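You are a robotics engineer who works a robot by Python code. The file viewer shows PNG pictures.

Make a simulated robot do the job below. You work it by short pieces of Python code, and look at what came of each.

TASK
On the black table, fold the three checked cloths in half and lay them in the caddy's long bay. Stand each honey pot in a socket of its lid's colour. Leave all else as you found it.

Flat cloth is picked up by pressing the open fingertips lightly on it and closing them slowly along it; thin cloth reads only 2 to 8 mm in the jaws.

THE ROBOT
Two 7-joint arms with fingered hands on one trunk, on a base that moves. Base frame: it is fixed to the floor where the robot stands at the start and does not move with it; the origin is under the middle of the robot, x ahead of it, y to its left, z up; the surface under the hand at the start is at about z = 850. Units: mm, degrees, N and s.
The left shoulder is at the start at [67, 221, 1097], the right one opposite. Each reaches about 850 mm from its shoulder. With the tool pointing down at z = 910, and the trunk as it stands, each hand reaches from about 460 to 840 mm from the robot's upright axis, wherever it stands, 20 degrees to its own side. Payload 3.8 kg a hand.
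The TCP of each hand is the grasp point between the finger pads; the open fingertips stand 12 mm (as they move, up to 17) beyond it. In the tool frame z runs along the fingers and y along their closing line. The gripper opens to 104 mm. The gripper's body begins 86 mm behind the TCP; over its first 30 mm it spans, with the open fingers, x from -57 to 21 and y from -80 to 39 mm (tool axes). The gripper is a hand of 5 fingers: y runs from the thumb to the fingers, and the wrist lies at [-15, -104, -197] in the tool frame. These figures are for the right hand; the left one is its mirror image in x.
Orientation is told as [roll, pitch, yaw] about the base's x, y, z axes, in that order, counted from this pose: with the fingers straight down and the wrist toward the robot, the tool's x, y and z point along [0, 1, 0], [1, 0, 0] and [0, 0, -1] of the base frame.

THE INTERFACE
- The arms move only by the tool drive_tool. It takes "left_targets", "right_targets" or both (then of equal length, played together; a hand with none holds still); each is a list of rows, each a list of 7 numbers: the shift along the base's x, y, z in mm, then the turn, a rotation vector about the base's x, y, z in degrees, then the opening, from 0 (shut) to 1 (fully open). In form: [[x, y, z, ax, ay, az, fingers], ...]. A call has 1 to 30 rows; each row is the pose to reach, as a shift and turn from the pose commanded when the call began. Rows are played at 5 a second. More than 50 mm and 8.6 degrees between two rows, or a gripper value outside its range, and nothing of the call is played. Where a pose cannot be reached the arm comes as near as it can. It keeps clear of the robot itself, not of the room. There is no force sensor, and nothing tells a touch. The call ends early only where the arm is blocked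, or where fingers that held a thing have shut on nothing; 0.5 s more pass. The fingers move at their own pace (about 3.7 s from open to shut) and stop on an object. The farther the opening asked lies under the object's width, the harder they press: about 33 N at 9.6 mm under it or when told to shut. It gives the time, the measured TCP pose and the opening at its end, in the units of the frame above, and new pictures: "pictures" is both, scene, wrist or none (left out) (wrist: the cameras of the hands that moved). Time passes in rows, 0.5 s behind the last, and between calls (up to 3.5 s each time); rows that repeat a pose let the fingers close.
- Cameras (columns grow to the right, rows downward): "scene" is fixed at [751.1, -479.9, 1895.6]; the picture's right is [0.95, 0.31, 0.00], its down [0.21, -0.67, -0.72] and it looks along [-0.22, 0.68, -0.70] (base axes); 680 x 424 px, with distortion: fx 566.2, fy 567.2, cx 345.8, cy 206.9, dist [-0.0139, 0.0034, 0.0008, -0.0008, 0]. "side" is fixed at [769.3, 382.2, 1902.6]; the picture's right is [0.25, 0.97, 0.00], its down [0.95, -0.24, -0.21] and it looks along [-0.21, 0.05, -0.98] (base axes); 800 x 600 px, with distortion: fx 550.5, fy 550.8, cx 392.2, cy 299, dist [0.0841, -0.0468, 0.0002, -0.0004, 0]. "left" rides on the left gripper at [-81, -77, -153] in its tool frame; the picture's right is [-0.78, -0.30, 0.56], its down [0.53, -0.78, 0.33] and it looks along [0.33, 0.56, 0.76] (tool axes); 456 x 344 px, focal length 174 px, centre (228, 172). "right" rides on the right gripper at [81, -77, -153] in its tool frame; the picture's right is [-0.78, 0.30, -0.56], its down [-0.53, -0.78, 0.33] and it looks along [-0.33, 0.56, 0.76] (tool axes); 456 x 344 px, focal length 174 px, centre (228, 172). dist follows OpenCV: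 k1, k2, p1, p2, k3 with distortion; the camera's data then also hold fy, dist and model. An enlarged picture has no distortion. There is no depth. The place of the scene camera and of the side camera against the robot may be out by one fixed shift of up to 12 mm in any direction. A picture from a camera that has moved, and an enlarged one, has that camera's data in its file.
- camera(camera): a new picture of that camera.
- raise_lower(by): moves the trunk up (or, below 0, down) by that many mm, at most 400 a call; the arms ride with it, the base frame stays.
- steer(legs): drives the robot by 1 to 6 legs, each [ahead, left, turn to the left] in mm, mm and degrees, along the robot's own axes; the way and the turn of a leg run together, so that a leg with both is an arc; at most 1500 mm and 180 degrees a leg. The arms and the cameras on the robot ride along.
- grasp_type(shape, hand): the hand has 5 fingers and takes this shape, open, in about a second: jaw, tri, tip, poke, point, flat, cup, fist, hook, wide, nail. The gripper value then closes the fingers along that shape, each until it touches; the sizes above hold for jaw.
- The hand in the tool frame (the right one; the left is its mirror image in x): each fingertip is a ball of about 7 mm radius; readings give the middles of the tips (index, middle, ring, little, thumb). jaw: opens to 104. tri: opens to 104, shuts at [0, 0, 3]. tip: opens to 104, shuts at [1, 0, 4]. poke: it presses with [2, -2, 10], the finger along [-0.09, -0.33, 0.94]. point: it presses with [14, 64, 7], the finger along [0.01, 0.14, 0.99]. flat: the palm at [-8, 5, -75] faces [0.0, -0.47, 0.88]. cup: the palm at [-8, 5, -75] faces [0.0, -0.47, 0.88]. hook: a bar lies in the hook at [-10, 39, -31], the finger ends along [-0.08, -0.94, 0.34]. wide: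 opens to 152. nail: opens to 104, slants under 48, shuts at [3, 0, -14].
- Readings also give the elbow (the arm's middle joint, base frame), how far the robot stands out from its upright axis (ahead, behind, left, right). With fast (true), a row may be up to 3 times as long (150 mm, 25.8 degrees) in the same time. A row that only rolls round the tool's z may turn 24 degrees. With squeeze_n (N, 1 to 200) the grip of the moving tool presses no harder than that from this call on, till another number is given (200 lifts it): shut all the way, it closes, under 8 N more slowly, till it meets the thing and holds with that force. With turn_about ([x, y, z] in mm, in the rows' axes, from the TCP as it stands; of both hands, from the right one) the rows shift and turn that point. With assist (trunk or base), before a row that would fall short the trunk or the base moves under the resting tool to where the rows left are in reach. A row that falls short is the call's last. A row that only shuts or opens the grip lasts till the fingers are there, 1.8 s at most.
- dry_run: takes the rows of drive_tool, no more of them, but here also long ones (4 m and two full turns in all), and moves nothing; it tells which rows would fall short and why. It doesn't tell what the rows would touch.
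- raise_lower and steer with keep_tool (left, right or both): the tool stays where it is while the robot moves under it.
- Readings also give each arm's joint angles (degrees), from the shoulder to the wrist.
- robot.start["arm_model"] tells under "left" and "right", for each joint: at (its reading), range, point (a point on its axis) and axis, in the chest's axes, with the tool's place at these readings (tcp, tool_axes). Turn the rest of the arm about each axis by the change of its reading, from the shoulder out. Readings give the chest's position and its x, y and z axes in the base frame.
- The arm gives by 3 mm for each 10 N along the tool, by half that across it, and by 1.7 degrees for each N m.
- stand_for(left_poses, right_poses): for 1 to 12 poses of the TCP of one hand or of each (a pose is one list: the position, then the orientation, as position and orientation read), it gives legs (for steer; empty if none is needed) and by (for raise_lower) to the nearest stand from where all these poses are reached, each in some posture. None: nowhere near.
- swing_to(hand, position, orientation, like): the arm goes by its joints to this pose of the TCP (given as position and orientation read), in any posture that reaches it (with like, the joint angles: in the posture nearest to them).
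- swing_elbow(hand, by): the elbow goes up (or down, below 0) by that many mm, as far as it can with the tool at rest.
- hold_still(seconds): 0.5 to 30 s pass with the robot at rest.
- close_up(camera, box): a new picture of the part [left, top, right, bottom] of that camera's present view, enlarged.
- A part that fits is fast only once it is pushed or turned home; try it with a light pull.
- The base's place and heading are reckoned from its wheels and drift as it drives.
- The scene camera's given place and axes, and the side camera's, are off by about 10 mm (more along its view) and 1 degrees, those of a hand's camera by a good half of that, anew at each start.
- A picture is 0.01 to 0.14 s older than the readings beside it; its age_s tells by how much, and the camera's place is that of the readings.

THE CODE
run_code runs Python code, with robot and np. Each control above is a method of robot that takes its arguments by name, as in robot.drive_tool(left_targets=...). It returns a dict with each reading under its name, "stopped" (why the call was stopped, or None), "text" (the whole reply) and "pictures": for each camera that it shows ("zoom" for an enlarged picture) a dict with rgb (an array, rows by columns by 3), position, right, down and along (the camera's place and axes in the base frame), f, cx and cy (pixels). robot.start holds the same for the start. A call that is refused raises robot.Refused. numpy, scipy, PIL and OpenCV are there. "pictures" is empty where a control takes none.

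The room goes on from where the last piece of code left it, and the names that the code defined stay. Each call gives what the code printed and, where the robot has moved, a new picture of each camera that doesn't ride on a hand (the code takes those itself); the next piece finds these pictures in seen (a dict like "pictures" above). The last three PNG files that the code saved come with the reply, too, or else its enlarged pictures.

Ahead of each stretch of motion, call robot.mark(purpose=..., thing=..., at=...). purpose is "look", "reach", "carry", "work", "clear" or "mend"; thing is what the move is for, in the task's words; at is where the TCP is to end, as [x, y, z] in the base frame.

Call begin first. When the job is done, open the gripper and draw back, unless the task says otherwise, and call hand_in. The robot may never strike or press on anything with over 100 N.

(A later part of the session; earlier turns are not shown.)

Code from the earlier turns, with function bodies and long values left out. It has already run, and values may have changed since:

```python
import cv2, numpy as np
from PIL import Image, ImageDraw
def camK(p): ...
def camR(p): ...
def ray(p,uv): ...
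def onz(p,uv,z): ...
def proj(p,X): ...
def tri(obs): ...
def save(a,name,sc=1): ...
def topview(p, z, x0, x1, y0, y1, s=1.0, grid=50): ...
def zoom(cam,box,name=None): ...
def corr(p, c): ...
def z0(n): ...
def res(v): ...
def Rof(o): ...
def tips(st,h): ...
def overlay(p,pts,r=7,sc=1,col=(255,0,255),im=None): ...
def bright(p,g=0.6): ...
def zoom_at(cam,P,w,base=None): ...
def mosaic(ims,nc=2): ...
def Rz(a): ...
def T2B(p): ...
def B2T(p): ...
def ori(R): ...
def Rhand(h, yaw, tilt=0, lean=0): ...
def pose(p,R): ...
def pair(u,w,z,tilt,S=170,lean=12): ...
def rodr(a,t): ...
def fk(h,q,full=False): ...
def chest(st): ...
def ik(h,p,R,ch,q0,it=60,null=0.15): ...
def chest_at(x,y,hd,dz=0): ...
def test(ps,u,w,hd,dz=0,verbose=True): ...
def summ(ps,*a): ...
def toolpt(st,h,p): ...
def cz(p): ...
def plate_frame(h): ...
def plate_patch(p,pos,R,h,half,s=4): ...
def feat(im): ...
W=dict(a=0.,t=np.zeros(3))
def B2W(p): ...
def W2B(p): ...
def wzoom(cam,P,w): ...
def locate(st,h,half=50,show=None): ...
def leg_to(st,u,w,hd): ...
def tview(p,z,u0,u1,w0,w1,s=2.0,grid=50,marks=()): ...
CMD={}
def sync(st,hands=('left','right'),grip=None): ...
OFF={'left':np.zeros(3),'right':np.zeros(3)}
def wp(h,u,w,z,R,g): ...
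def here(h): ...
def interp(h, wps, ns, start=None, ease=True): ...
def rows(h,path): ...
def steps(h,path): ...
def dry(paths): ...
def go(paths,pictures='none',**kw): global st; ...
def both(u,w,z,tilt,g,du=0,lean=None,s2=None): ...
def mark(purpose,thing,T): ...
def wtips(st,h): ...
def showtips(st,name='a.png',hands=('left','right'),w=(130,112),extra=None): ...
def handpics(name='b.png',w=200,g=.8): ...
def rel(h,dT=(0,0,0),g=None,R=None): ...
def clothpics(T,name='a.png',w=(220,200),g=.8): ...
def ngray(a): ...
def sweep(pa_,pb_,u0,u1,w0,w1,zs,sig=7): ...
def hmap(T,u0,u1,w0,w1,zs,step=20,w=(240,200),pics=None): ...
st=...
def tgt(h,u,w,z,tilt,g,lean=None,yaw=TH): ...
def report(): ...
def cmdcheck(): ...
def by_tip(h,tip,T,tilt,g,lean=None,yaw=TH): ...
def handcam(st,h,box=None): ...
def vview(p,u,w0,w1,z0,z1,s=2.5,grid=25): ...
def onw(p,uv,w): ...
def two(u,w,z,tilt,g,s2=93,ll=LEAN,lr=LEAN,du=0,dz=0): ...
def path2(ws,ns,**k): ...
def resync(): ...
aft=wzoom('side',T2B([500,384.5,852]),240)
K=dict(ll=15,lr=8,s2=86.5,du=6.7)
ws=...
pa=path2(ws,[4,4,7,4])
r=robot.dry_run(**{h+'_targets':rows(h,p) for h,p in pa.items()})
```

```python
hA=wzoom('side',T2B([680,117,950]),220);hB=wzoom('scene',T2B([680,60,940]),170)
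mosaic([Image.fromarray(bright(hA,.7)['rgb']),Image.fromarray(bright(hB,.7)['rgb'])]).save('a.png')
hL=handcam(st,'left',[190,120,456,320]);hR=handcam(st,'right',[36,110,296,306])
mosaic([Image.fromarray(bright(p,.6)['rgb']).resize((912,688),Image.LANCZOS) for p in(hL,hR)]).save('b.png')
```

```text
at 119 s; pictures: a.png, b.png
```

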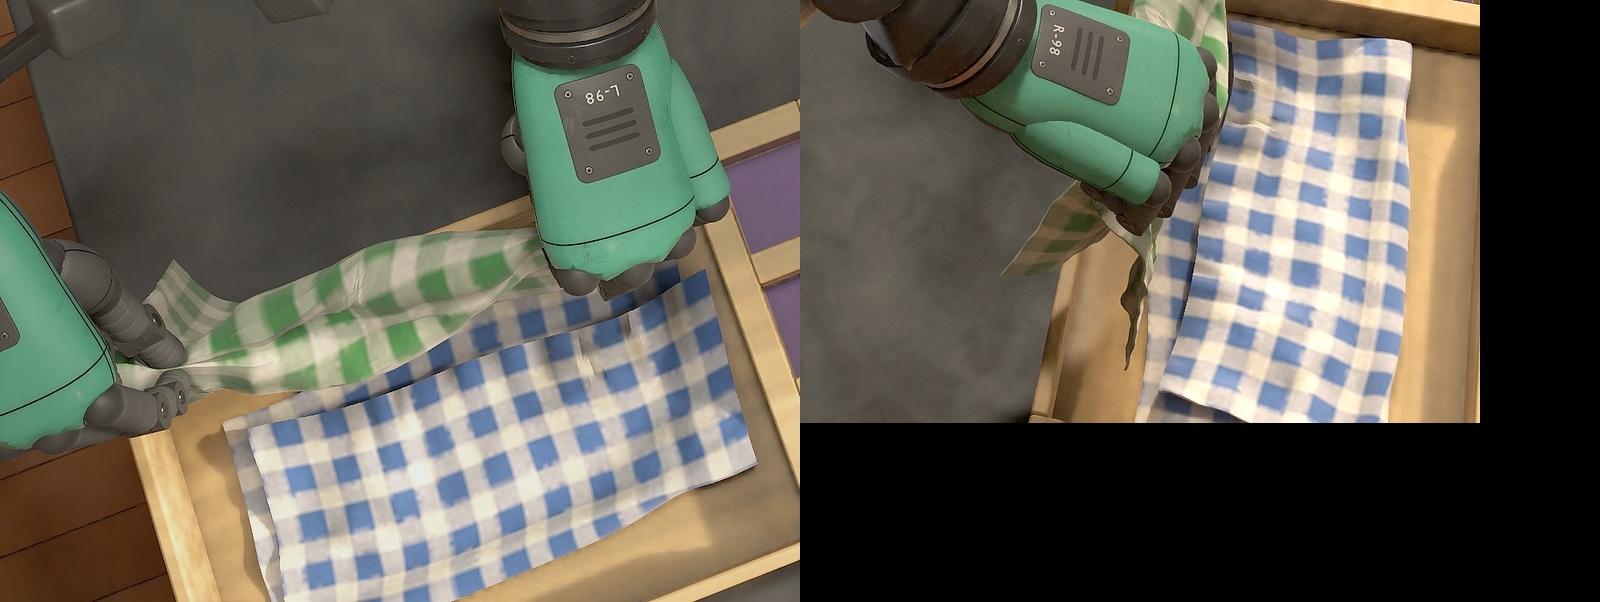

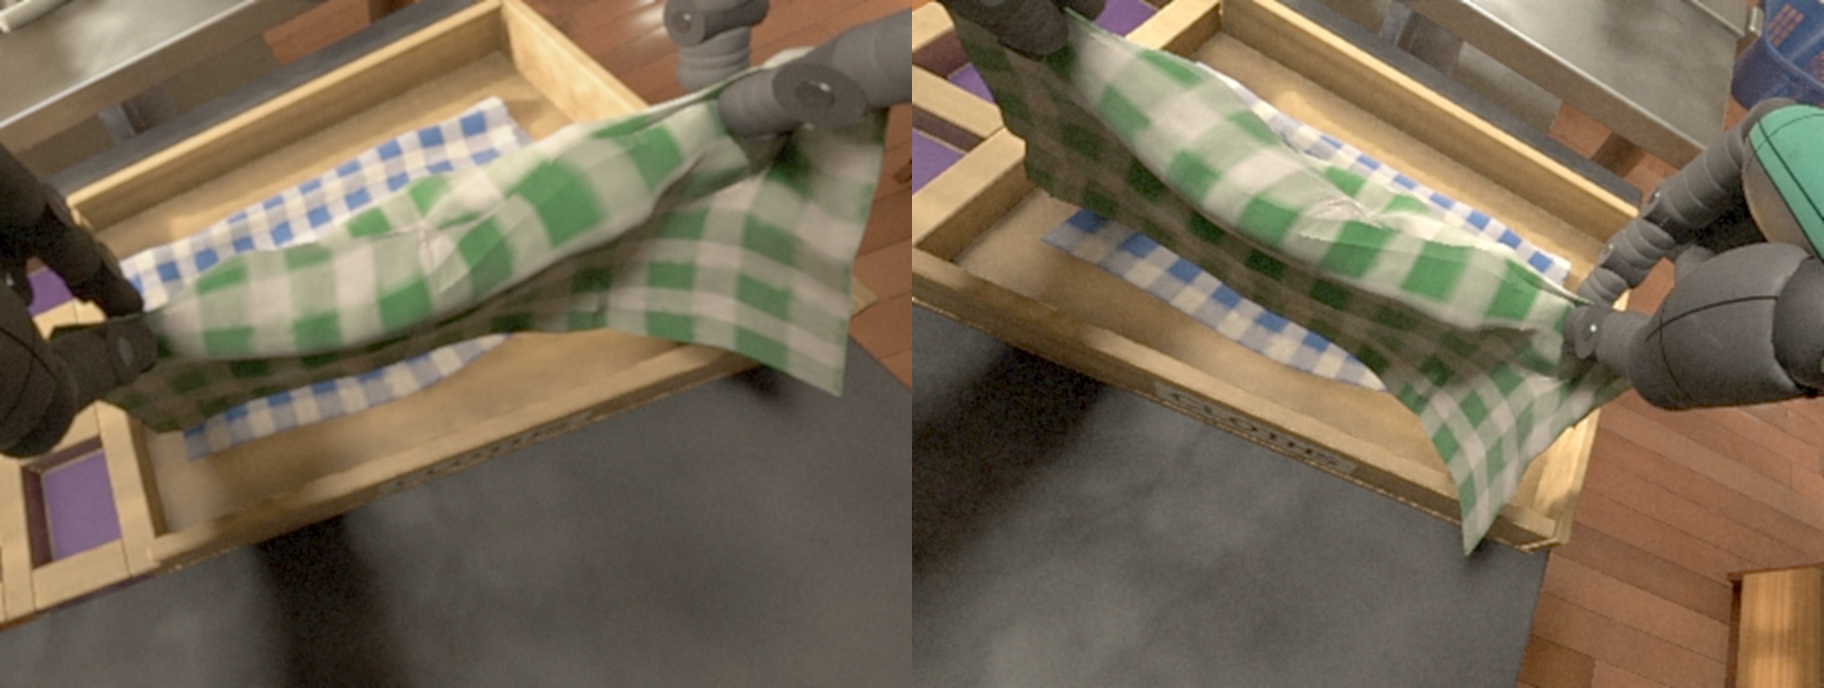

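```python
P,e=tri([(hA,(175,260)),(hB,(202,275)),(hL,(839/2,396/2)),(hR,((1466-912)/2,555/2))]);print('near right',B2T(P),e)
P,e=tri([(hL,(150/2,432/2)),(hR,((1027-912)/2,176/2))]);print('near left',B2T(P),e)
for w in(0,5,10): print('far right',onw(hB,(327,370),w))
```

```text
near right [619.9  18.8 931.1] [1.0, 0.9, 9.0, 7.9]
near left [703.4 248.7 882.1] [4.7, 4.7]
far right [686.1   0.  899.4]
far right [685.9   5.  890.5]
far right [685.6  10.  881.7]
at 119 s; pictures: none, as the robot has not moved
```

```python
mark('carry','green checked cloth',[810,117,886])
K=dict(ll=15,lr=8,du=6.7,dz=1.2)
ws=[two(682,117,991,7,0,s2=86.5,**K),two(699,117,981,8,0,s2=86.5,**K),two(750,117,937,10,0,s2=86,**K),two(799,117,894,12,0,s2=85.5,**K),two(810,117,886,12,0,s2=85.5,**K)]
pa=path2(ws,[3,2,5,5,2])
r=robot.dry_run(**{h+'_targets':rows(h,p) for h,p in pa.items()});print(r['text'][:200])
if r['text'].startswith('every row'):
    go(pa);report()
    a,b=clothpics([750,116,870],w=(240,220))
    tview(a,862,620,880,-60,290,2.4,25).save('c.png')
    handpics(w=330)
```

```text
{'left': (np.float64(16.7), np.float64(0.5)), 'right': (np.float64(17.8), np.float64(0.5))}
every row is in reach
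left fingertips at the last pose, as now bent (base frame): [[792.0, 263.0, 889.0], [778.0, 289.0, 943.0], [775.0, 306.0, 946.0], [773.0, 319.0, 946.0], [780.0, 264.0, 886.0]]
ri
left T [816.8 202.  886.8] err [ 0.1 -0.5 -0.4] ang 0.2 grip 0.0 q [ 91.1   8.9 -75.5  41.8  55.2 -42.5  43.3] elbow [ 341.1  437.9 1053.9]
right T [802.7  32.2 884.1] err [-0.7  0.6 -0.7] ang 0.3 grip 2.4 q [  87.1   24.2  -70.5   56.3 -129.1   48.1 -141.6] elbow [ 374.9 -114.  1040. ]
time 123.2 stopped None chest [36.3, 171.3, 1106.6]
left index [-2.6, -3.0, 1.5] [814.  199.1 885.4] thumb [-1.4, -16.8, 2.9] [800.9 199.9 880.9] rot err [-0.1  0.  -0.2]
right index [1.5, 10.8, 3.8] [814.   34.3 882.8] thumb [0.7, -2.4, 1.1] [800.5  33.  882.6] rot err [0.1 0.2 0.2]
at 123 s; pictures: scene, side, a.png, c.png, b.png
```

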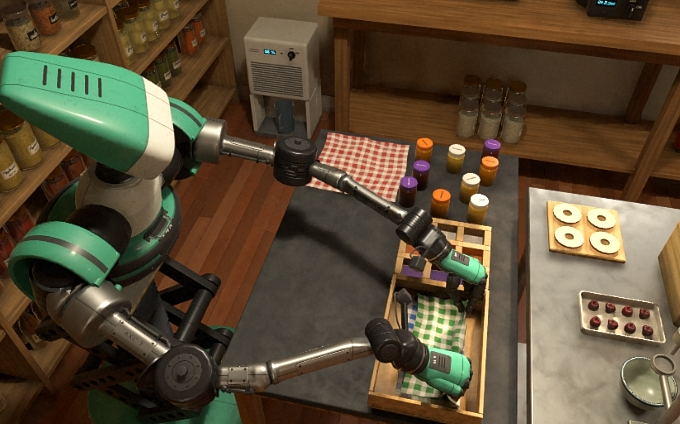

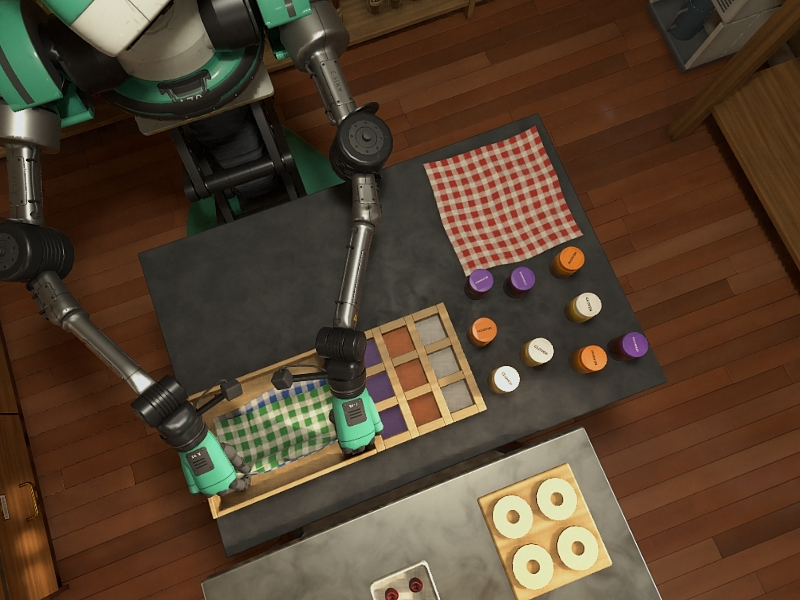

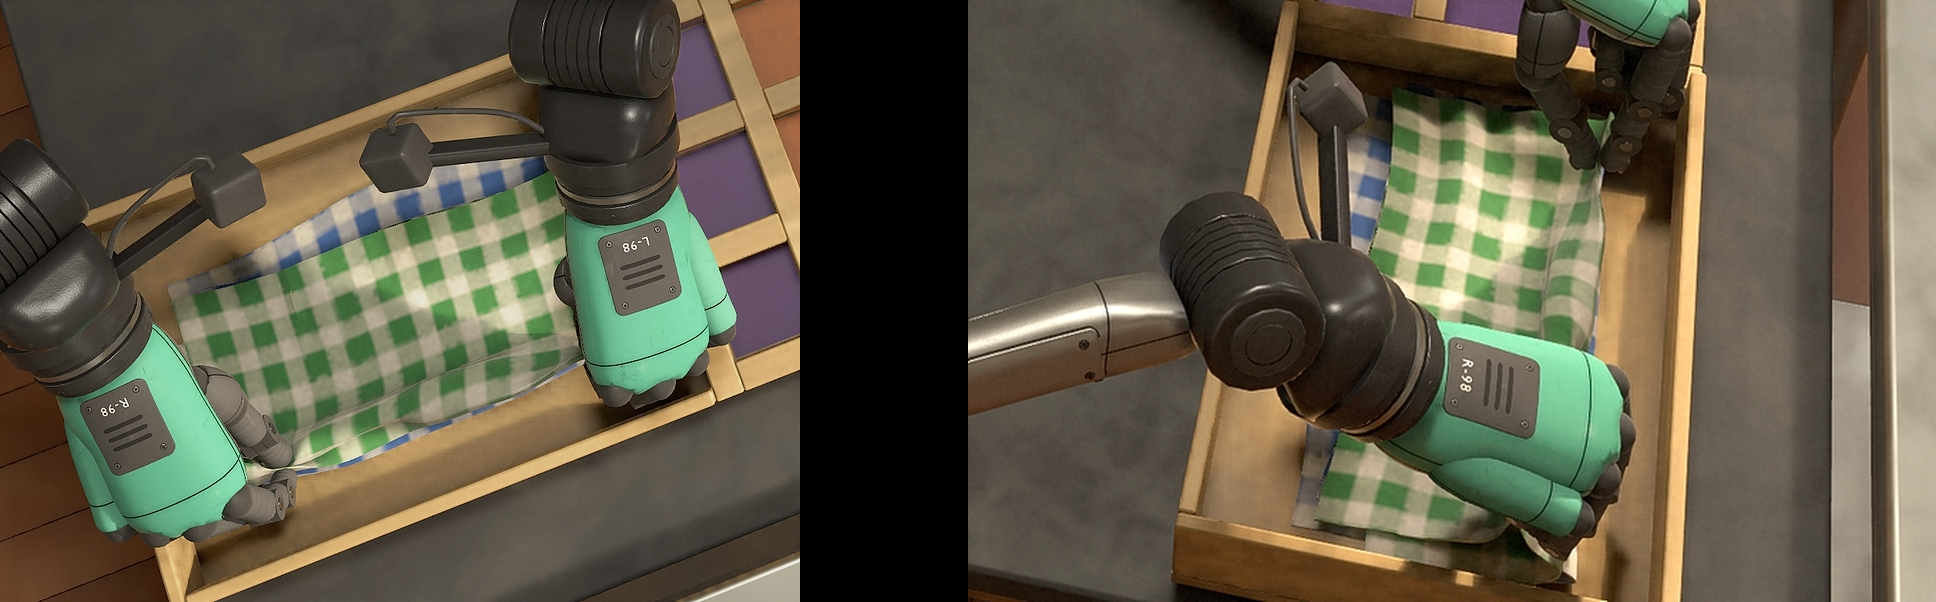

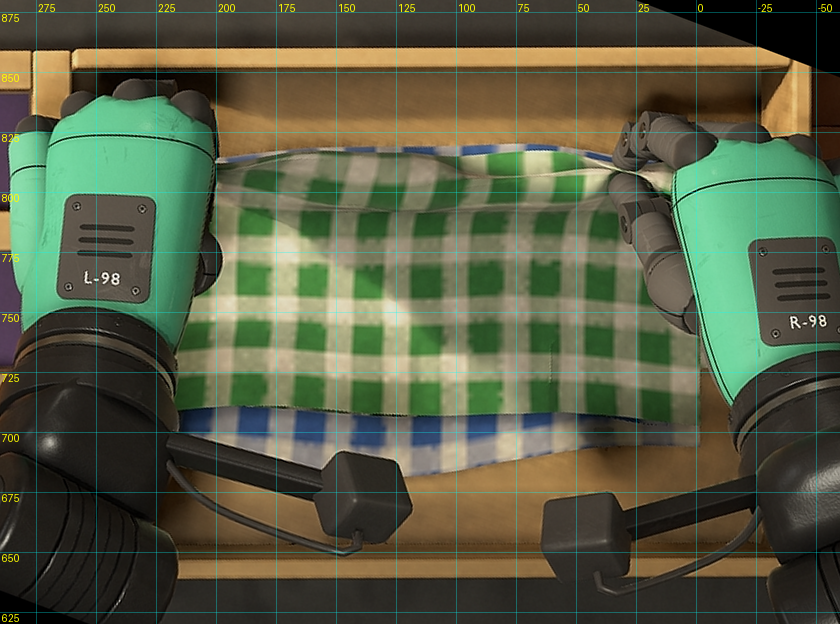

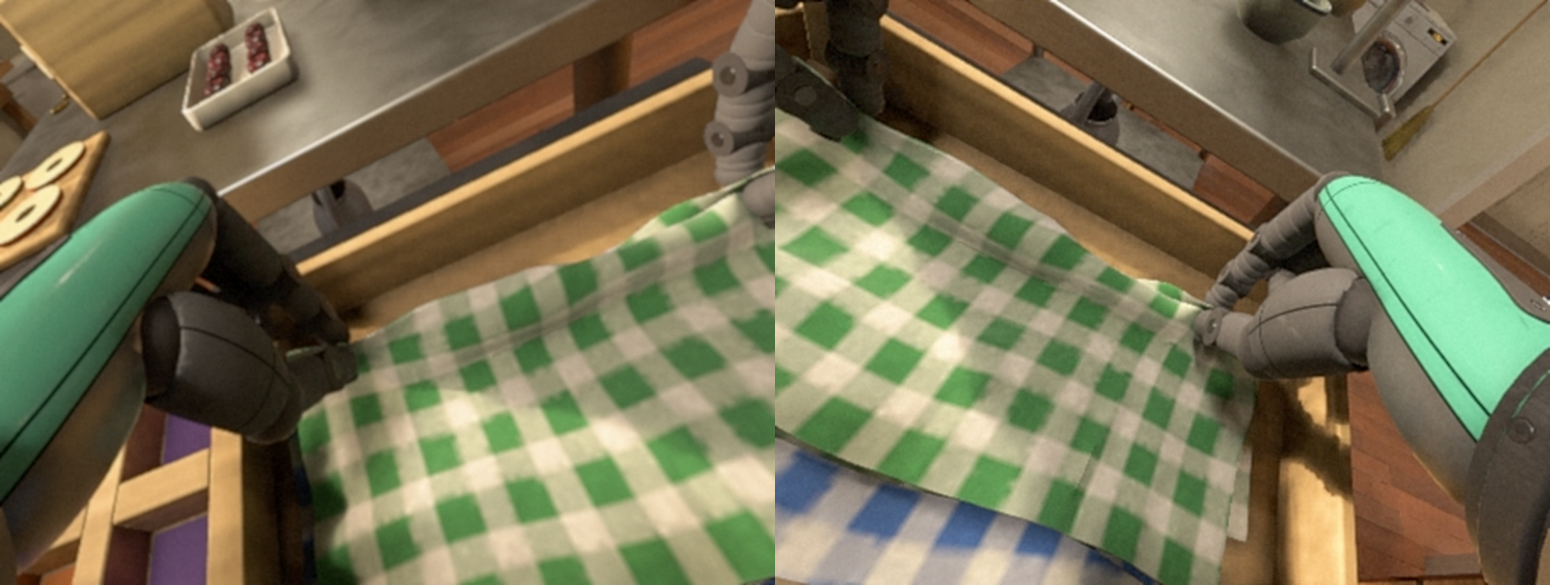

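```python
mark('clear','green checked cloth',[800,117,925])
pa={}
for h,back,w in(('left',-6,519),('right',2,341)):
    c=here(h);ln=15 if h=='left' else 8;sg=1 if h=='left' else -1
    pa[h]=interp(h,[tgt(h,c[0]+back,c[1],c[2]+1,12,.24,ln),tgt(h,c[0]+back,c[1],c[2]+6,12,.26,ln),tgt(h,c[0]+back-12,c[1],c[2]+45,11,.3,ln)],[4,2,3])
go(pa);report()
a,b=clothpics([750,116,870],w=(240,220))
handpics(w=330)
```

```text
left T [799.  202.6 932.6] err [0.3 0.1 0.4] ang 0.2 grip 29.6 q [ 95.1  13.8 -76.8  51.8  56.5 -49.2  47.7] elbow [ 339.1  463.1 1073.8]
right T [792.8  31.8 929.7] err [-0.5  0.3 -0.1] ang 0.4 grip 32.6 q [  90.5   26.4  -69.7   61.1 -127.6   54.  -141. ] elbow [ 375.1 -125.  1057.8]
time 125.8 stopped None chest [36.0, 171.2, 1106.9]
left index [-0.1, 22.7, 4.1] [822.  201.4 933.1] thumb [-0.1, -22.8, 3.2] [777.2 201.7 925.2] rot err [-0.1 -0.1 -0.1]
right index [0.3, 22.1, 3.9] [815.2  32.7 930.3] thumb [-0.3, -23.3, 2.4] [770.4  31.9 922.7] rot err [-0.1 -0.4  0. ]
at 126 s; pictures: scene, side, a.png, b.png
```

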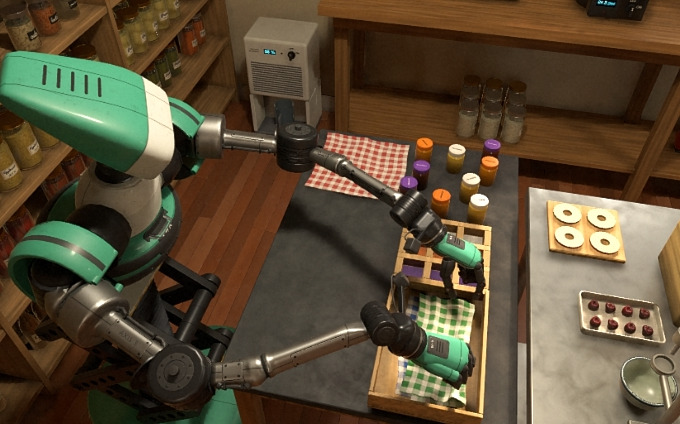

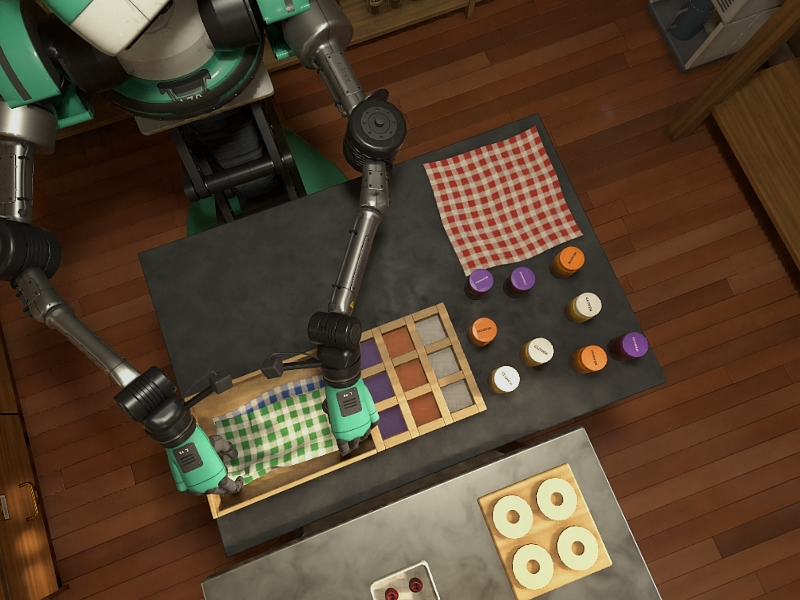

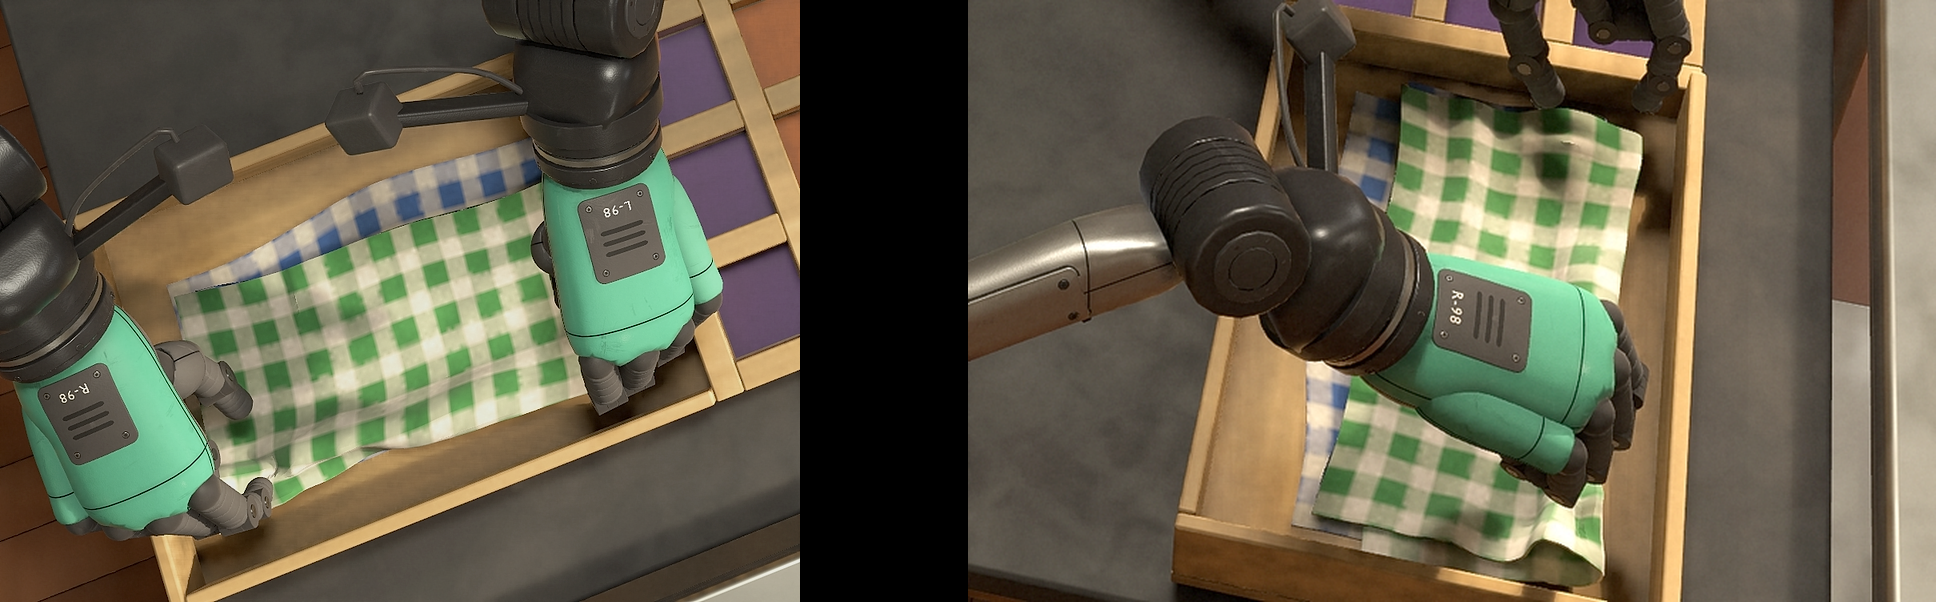

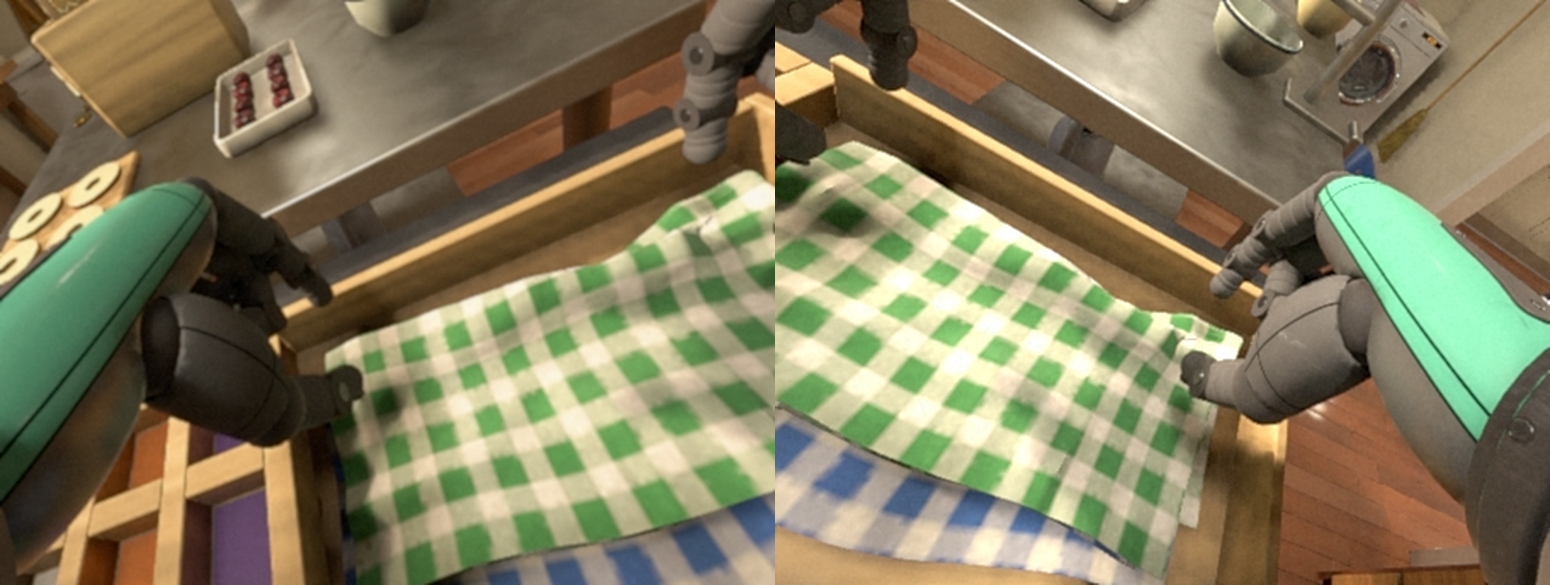

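```python
mark('reach','red checked cloth',[488,670,905])
pa={}
for h,u,w in(('left',489,519),('right',486.5,341)):
    sg=1 if h=='left' else -1
    pa[h]=interp(h,[tgt(h,680,175+sg*89,955,7,.4,12+sg*2),tgt(h,u+20,w-20,930,1,.47),tgt(h,u,w,905,0.1,.47)],[4,8,3]);print(steps(h,pa[h]))
r=robot.dry_run(**{h+'_targets':rows(h,p) for h,p in pa.items()});print(r['text'][:200])
if r['text'].startswith('every row'):
    go(pa)
    b=B2T(B2W(np.r_[st['robot x, y, heading'][:2],0]));print('stand',b)
    lg=leg_to(st,b[0],b[1]+240,st['robot x, y, heading'][2]+W['a']);print(lg)
    st=robot.steer(legs=[lg]);sync(st);print(st['stopped'],st['robot x, y, heading'],[here(h) for h in CMD])
    sh=[]
    for h in('left','right'): print(h,locate(st,h,show=sh))
    showtips(st)
    a,b=clothpics([750,116,870],name='b.png',w=(240,220))
    tview(a,864,620,880,-60,290,2.4,25).save('c.png')
```

```text
(np.float64(44.7), np.float64(1.4))
(np.float64(44.8), np.float64(1.5))
every row is in reach
left fingertips at the last pose, as now bent (base frame): [[461.0, 552.0, 904.0], [433.0, 569.0, 952.0], [428.0, 586.0, 957.0], [426.0, 598.0, 961.0], [416.0, 548.0, 905.0]]
ri
left T [488.9 519.2 904.3] err [-0.1  0.2 -0.7] ang 0.2 grip 47.8 q [ 83.1  99.5 -73.4 125.2  82.7 -49.   33.7] elbow [  11.1  685.  1113.2]
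right T [486.  341.7 904.8] err [-0.5  0.6 -0.2] ang 0.2 grip 48.0 q [  89.8    3.3  -81.1   99.7 -138.    91.2  -85.1] elbow [ 381.2   -6.1 1044. ]
time 129.2 stopped None chest [36.3, 171.5, 1105.8]
stand [ 23.5 166.6   0. ]
[0.6283178129803211, 239.9991775334364, 0.0]
None [-12.9, 408.7, 5.5] [array([488.2, 761.5, 904.6]), array([486.1, 584.3, 904.4])]
left (array([-7.7, 13.2, -3.4]), [0.5, 0.5], [0.88, 0.39])
right (array([-2.1,  1.7, -1.6]), [0.5, 0.5], [0.96, 0.86])
at 132 s; pictures: scene, side, a.png, b.png, c.png
```

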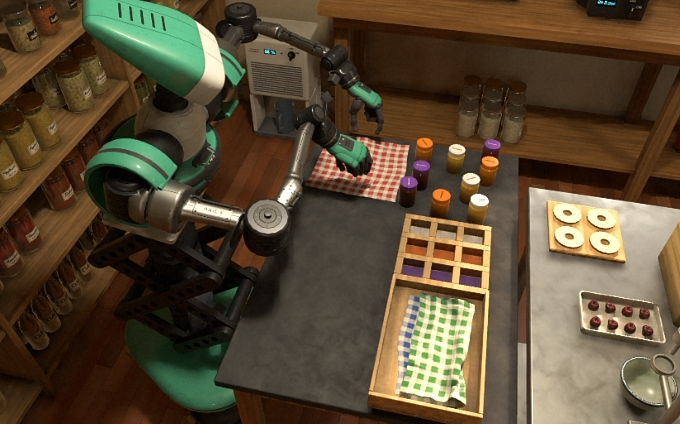

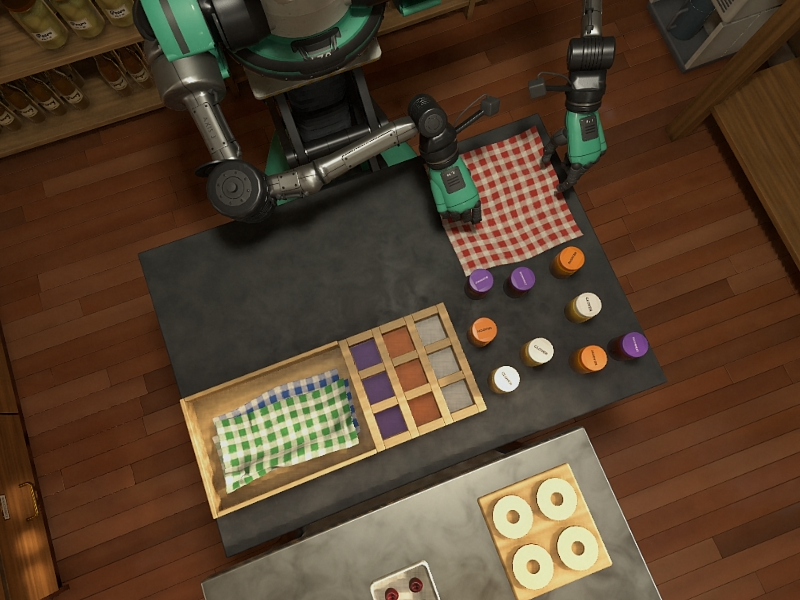

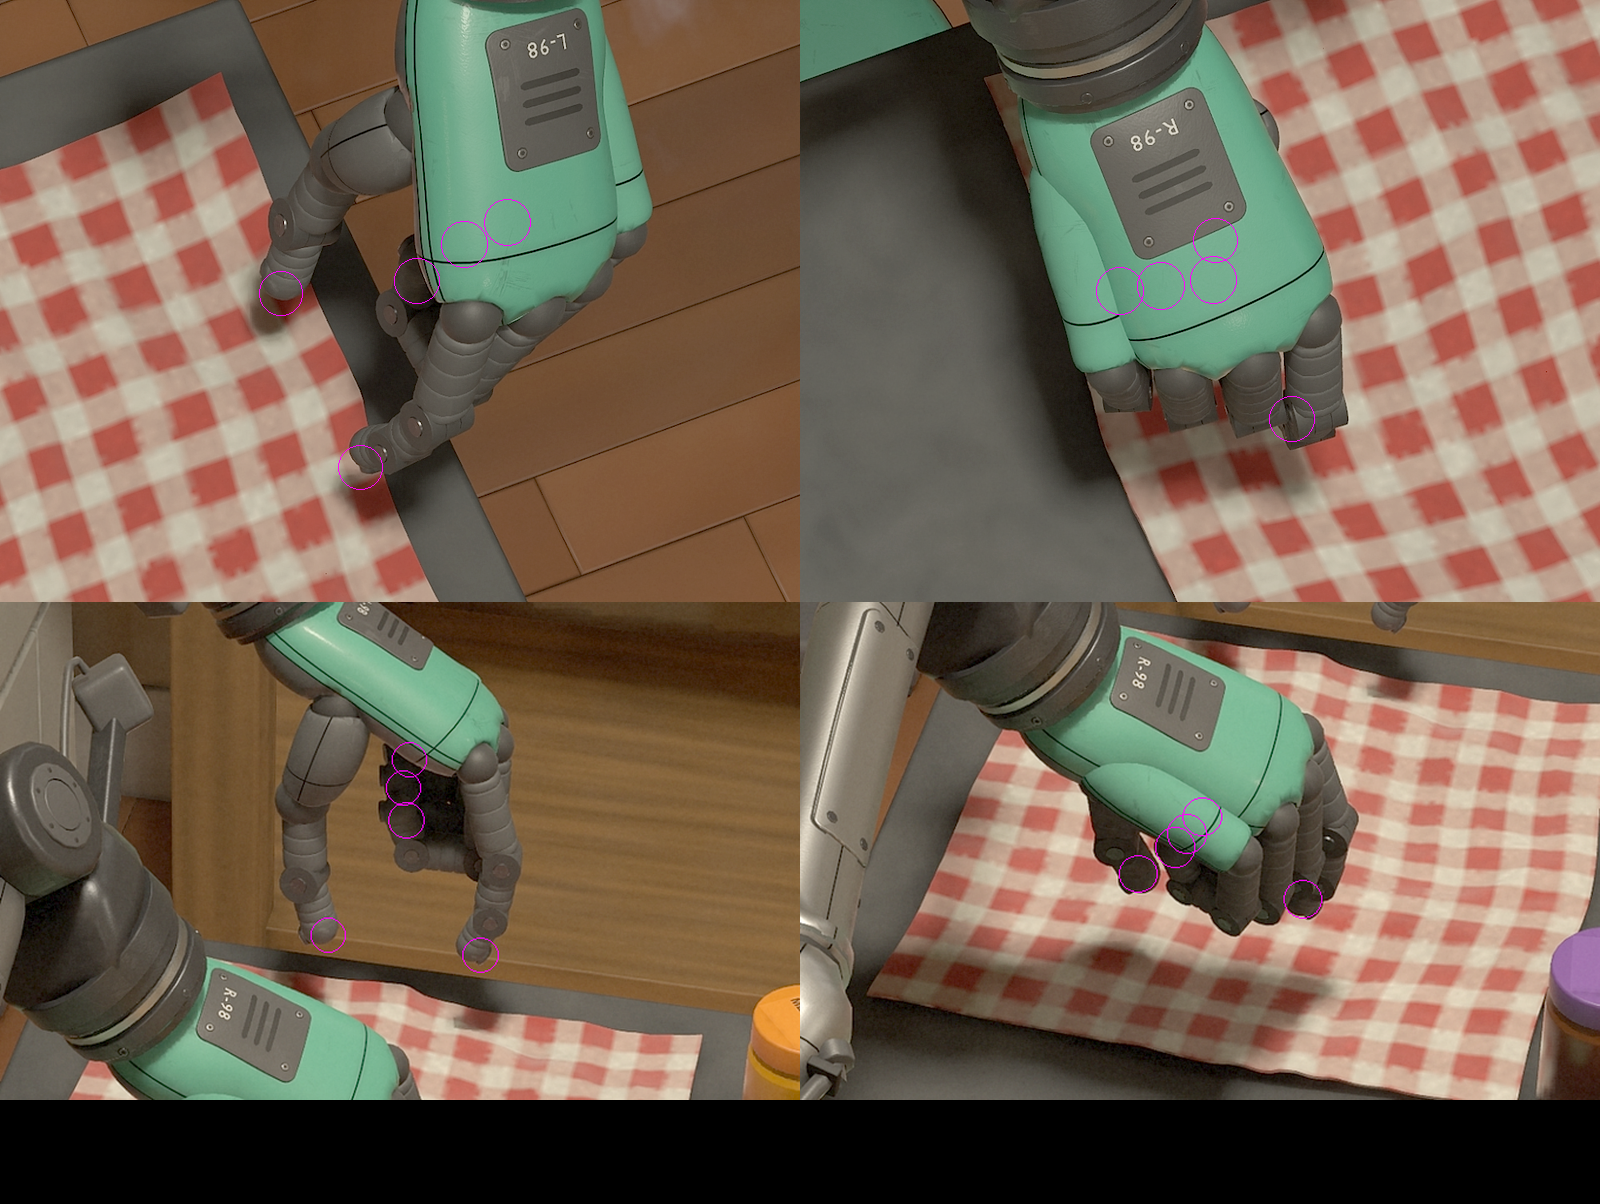

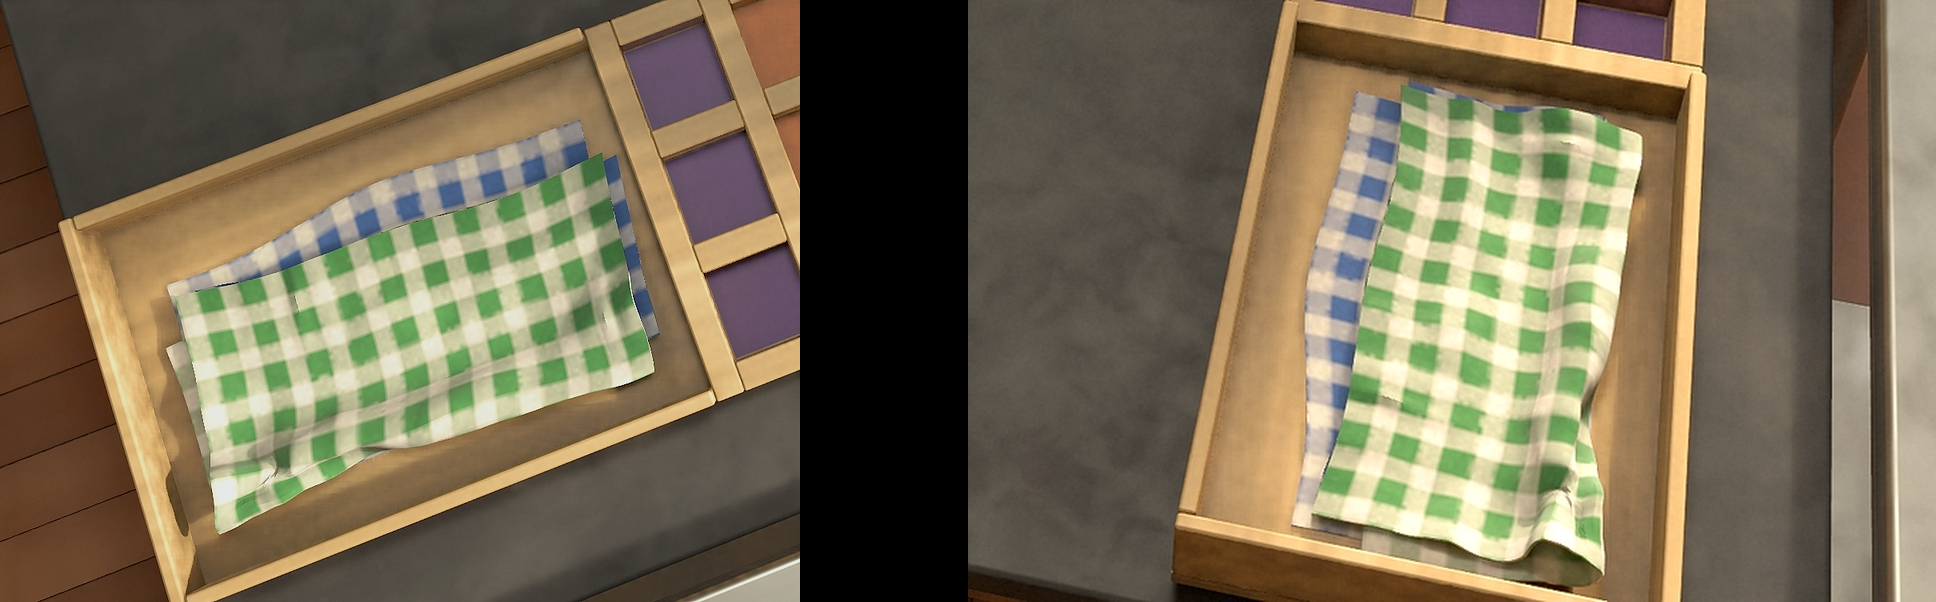

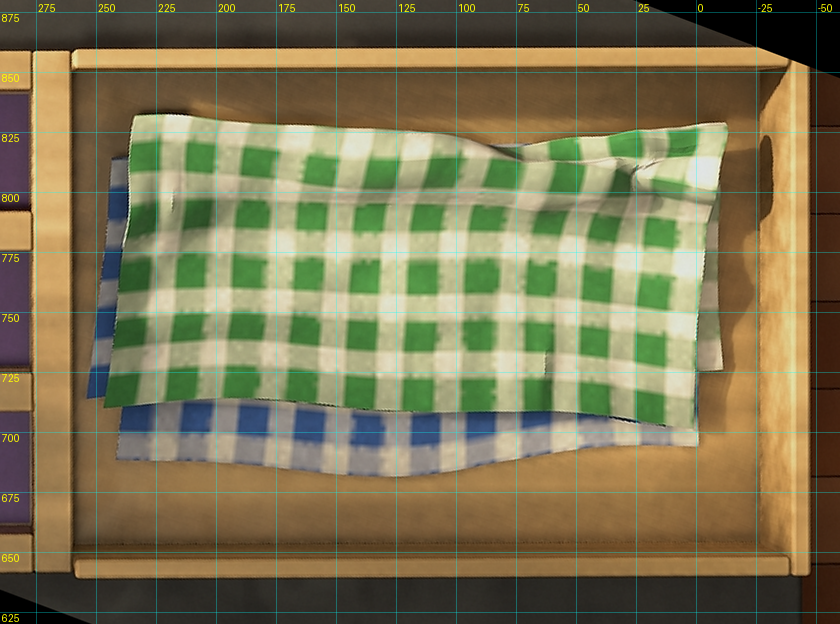

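```python
OFF['left'][0]-=3;OFF['left'][1]+=1.5
mark('reach','red checked cloth',[488,670,859])
go({'left':interp('left',[tgt('left',489,759,867,0.1,.47),tgt('left',489,759,858.7,0.1,.47)],[3,3]),
    'right':interp('right',[tgt('right',486.5,581,868,0.1,.47),tgt('right',486.5,581,859.9,0.1,.47)],[3,3])});report()
bef=wzoom('side',T2B([486,670,852]),240)
tview(bef,852,330,660,520,820,3,25).save('c.png')
```

```text
left T [488.6 758.  860.4] err [-0.3 -1.   1.7] ang 0.2 grip 48.6 q [ 78.7  97.2 -76.9 123.9  76.5 -43.   36.4] elbow [  -1.9  926.  1108. ]
right T [486.3 580.6 861.8] err [-0.1 -0.4  1.9] ang 0.2 grip 48.4 q [  86.8    4.6  -85.5   99.6 -141.8   87.1  -83.1] elbow [ 357.   228.2 1026.9]
time 133.2 stopped None chest [13.4, 410.2, 1106.0]
left index [-0.2, 32.3, 3.5] [520.9 757.  857.1] thumb [0.3, -31.3, 2.9] [457.3 757.8 857.4] rot err [-0.   0.  -0.1]
right index [-0.3, 30.9, 4.2] [517.3 581.3 857.7] thumb [-0.3, -32.5, 3.2] [453.9 580.9 858.5] rot err [ 0.1 -0.1  0.2]
at 133 s; pictures: scene, side, c.png
```

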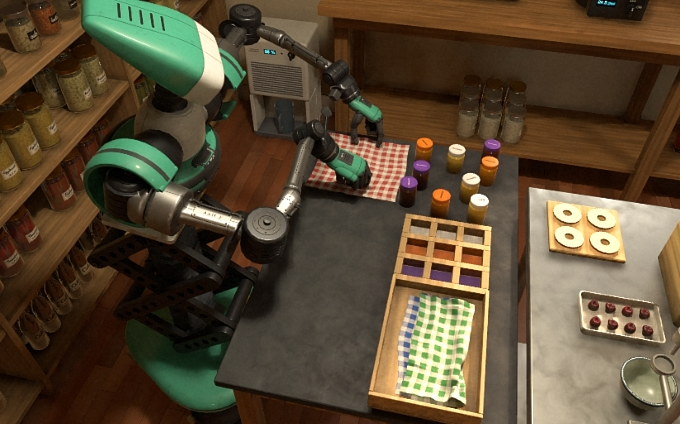

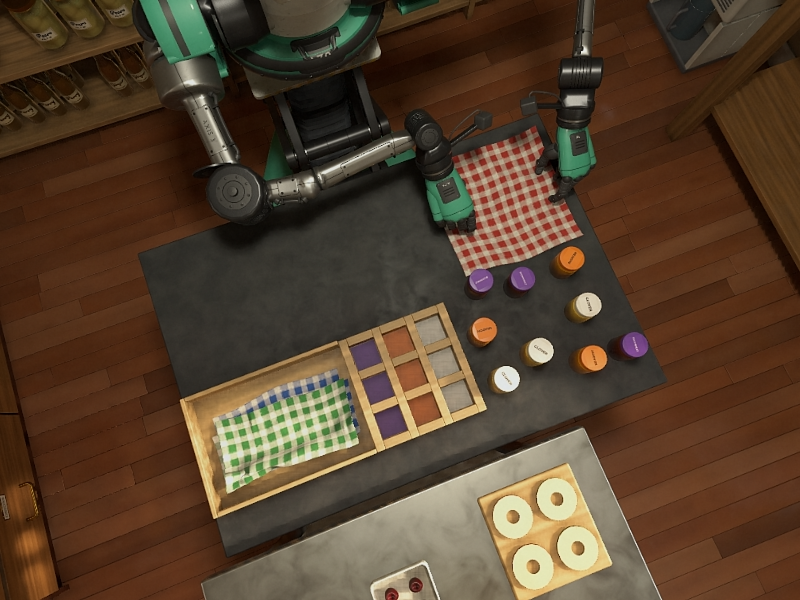

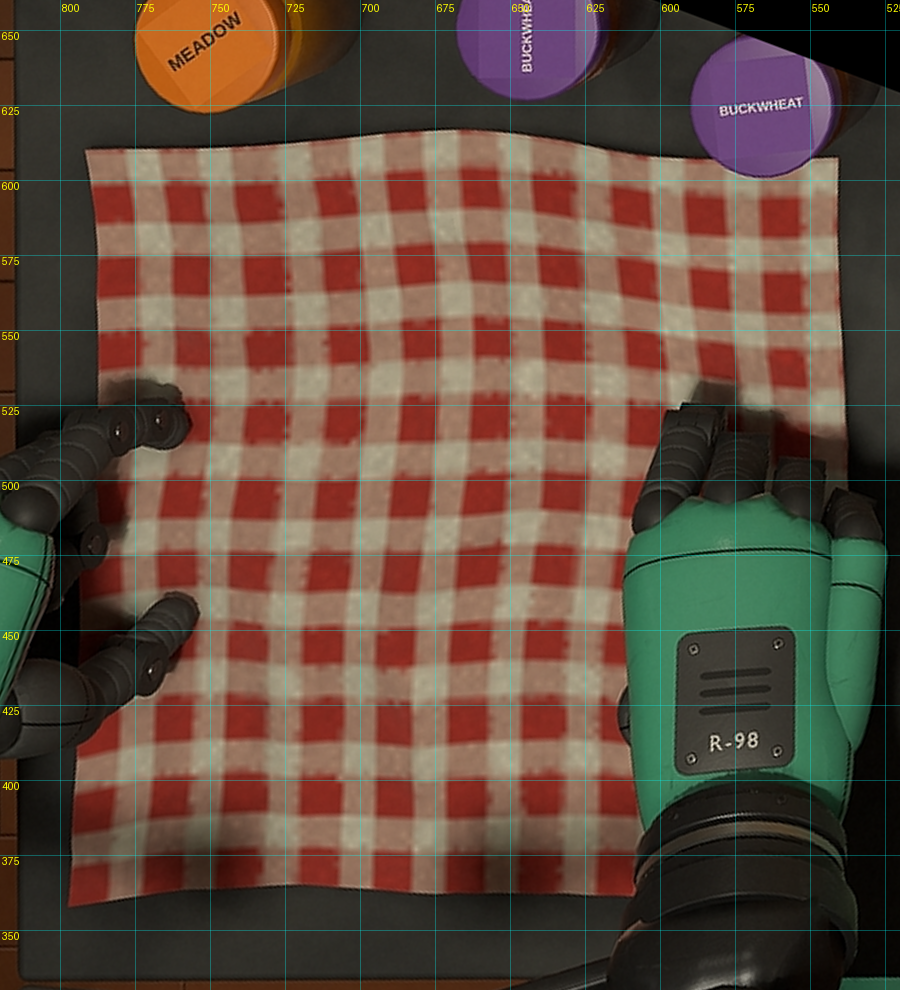

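```python
mark('work','red checked cloth',[488,670,860])
go({h:[rel(h,(0,0,.7),g=0.),rel(h,(0,0,.7),g=0.)] for h in('left','right')});report()
aft=wzoom('side',T2B([486,670,852]),240)
tview(aft,852,330,660,520,820,3,25).save('c.png')
clothpics([488,670,870],w=(190,140))
handpics(w=240)
```

```text
left T [488.7 758.4 859.8] err [-0.2 -0.6  0.4] ang 0.2 grip 0.0 q [ 78.7  97.3 -77.  124.   76.3 -42.8  36.4] elbow [  -2.1  925.1 1107.9]
right T [485.6 580.7 862.2] err [-0.8 -0.4  1.6] ang 0.2 grip 2.0 q [  86.9    4.5  -85.5   99.7 -141.6   87.3  -83.1] elbow [ 357.   228.2 1026.9]
time 137.1 stopped None chest [13.8, 410.3, 1105.9]
left index [-6.0, -21.6, -8.2] [467.1 754.3 869. ] thumb [5.4, 12.2, -6.7] [500.9 765.  865.3] rot err [-0.1 -0.1 -0.2]
right index [0.7, 13.1, 3.7] [498.7 582.2 858.7] thumb [-0.8, 1.1, 1.8] [486.7 580.3 860.3] rot err [-0.   0.1  0.1]
at 137 s; pictures: scene, side, c.png, a.png, b.png
```

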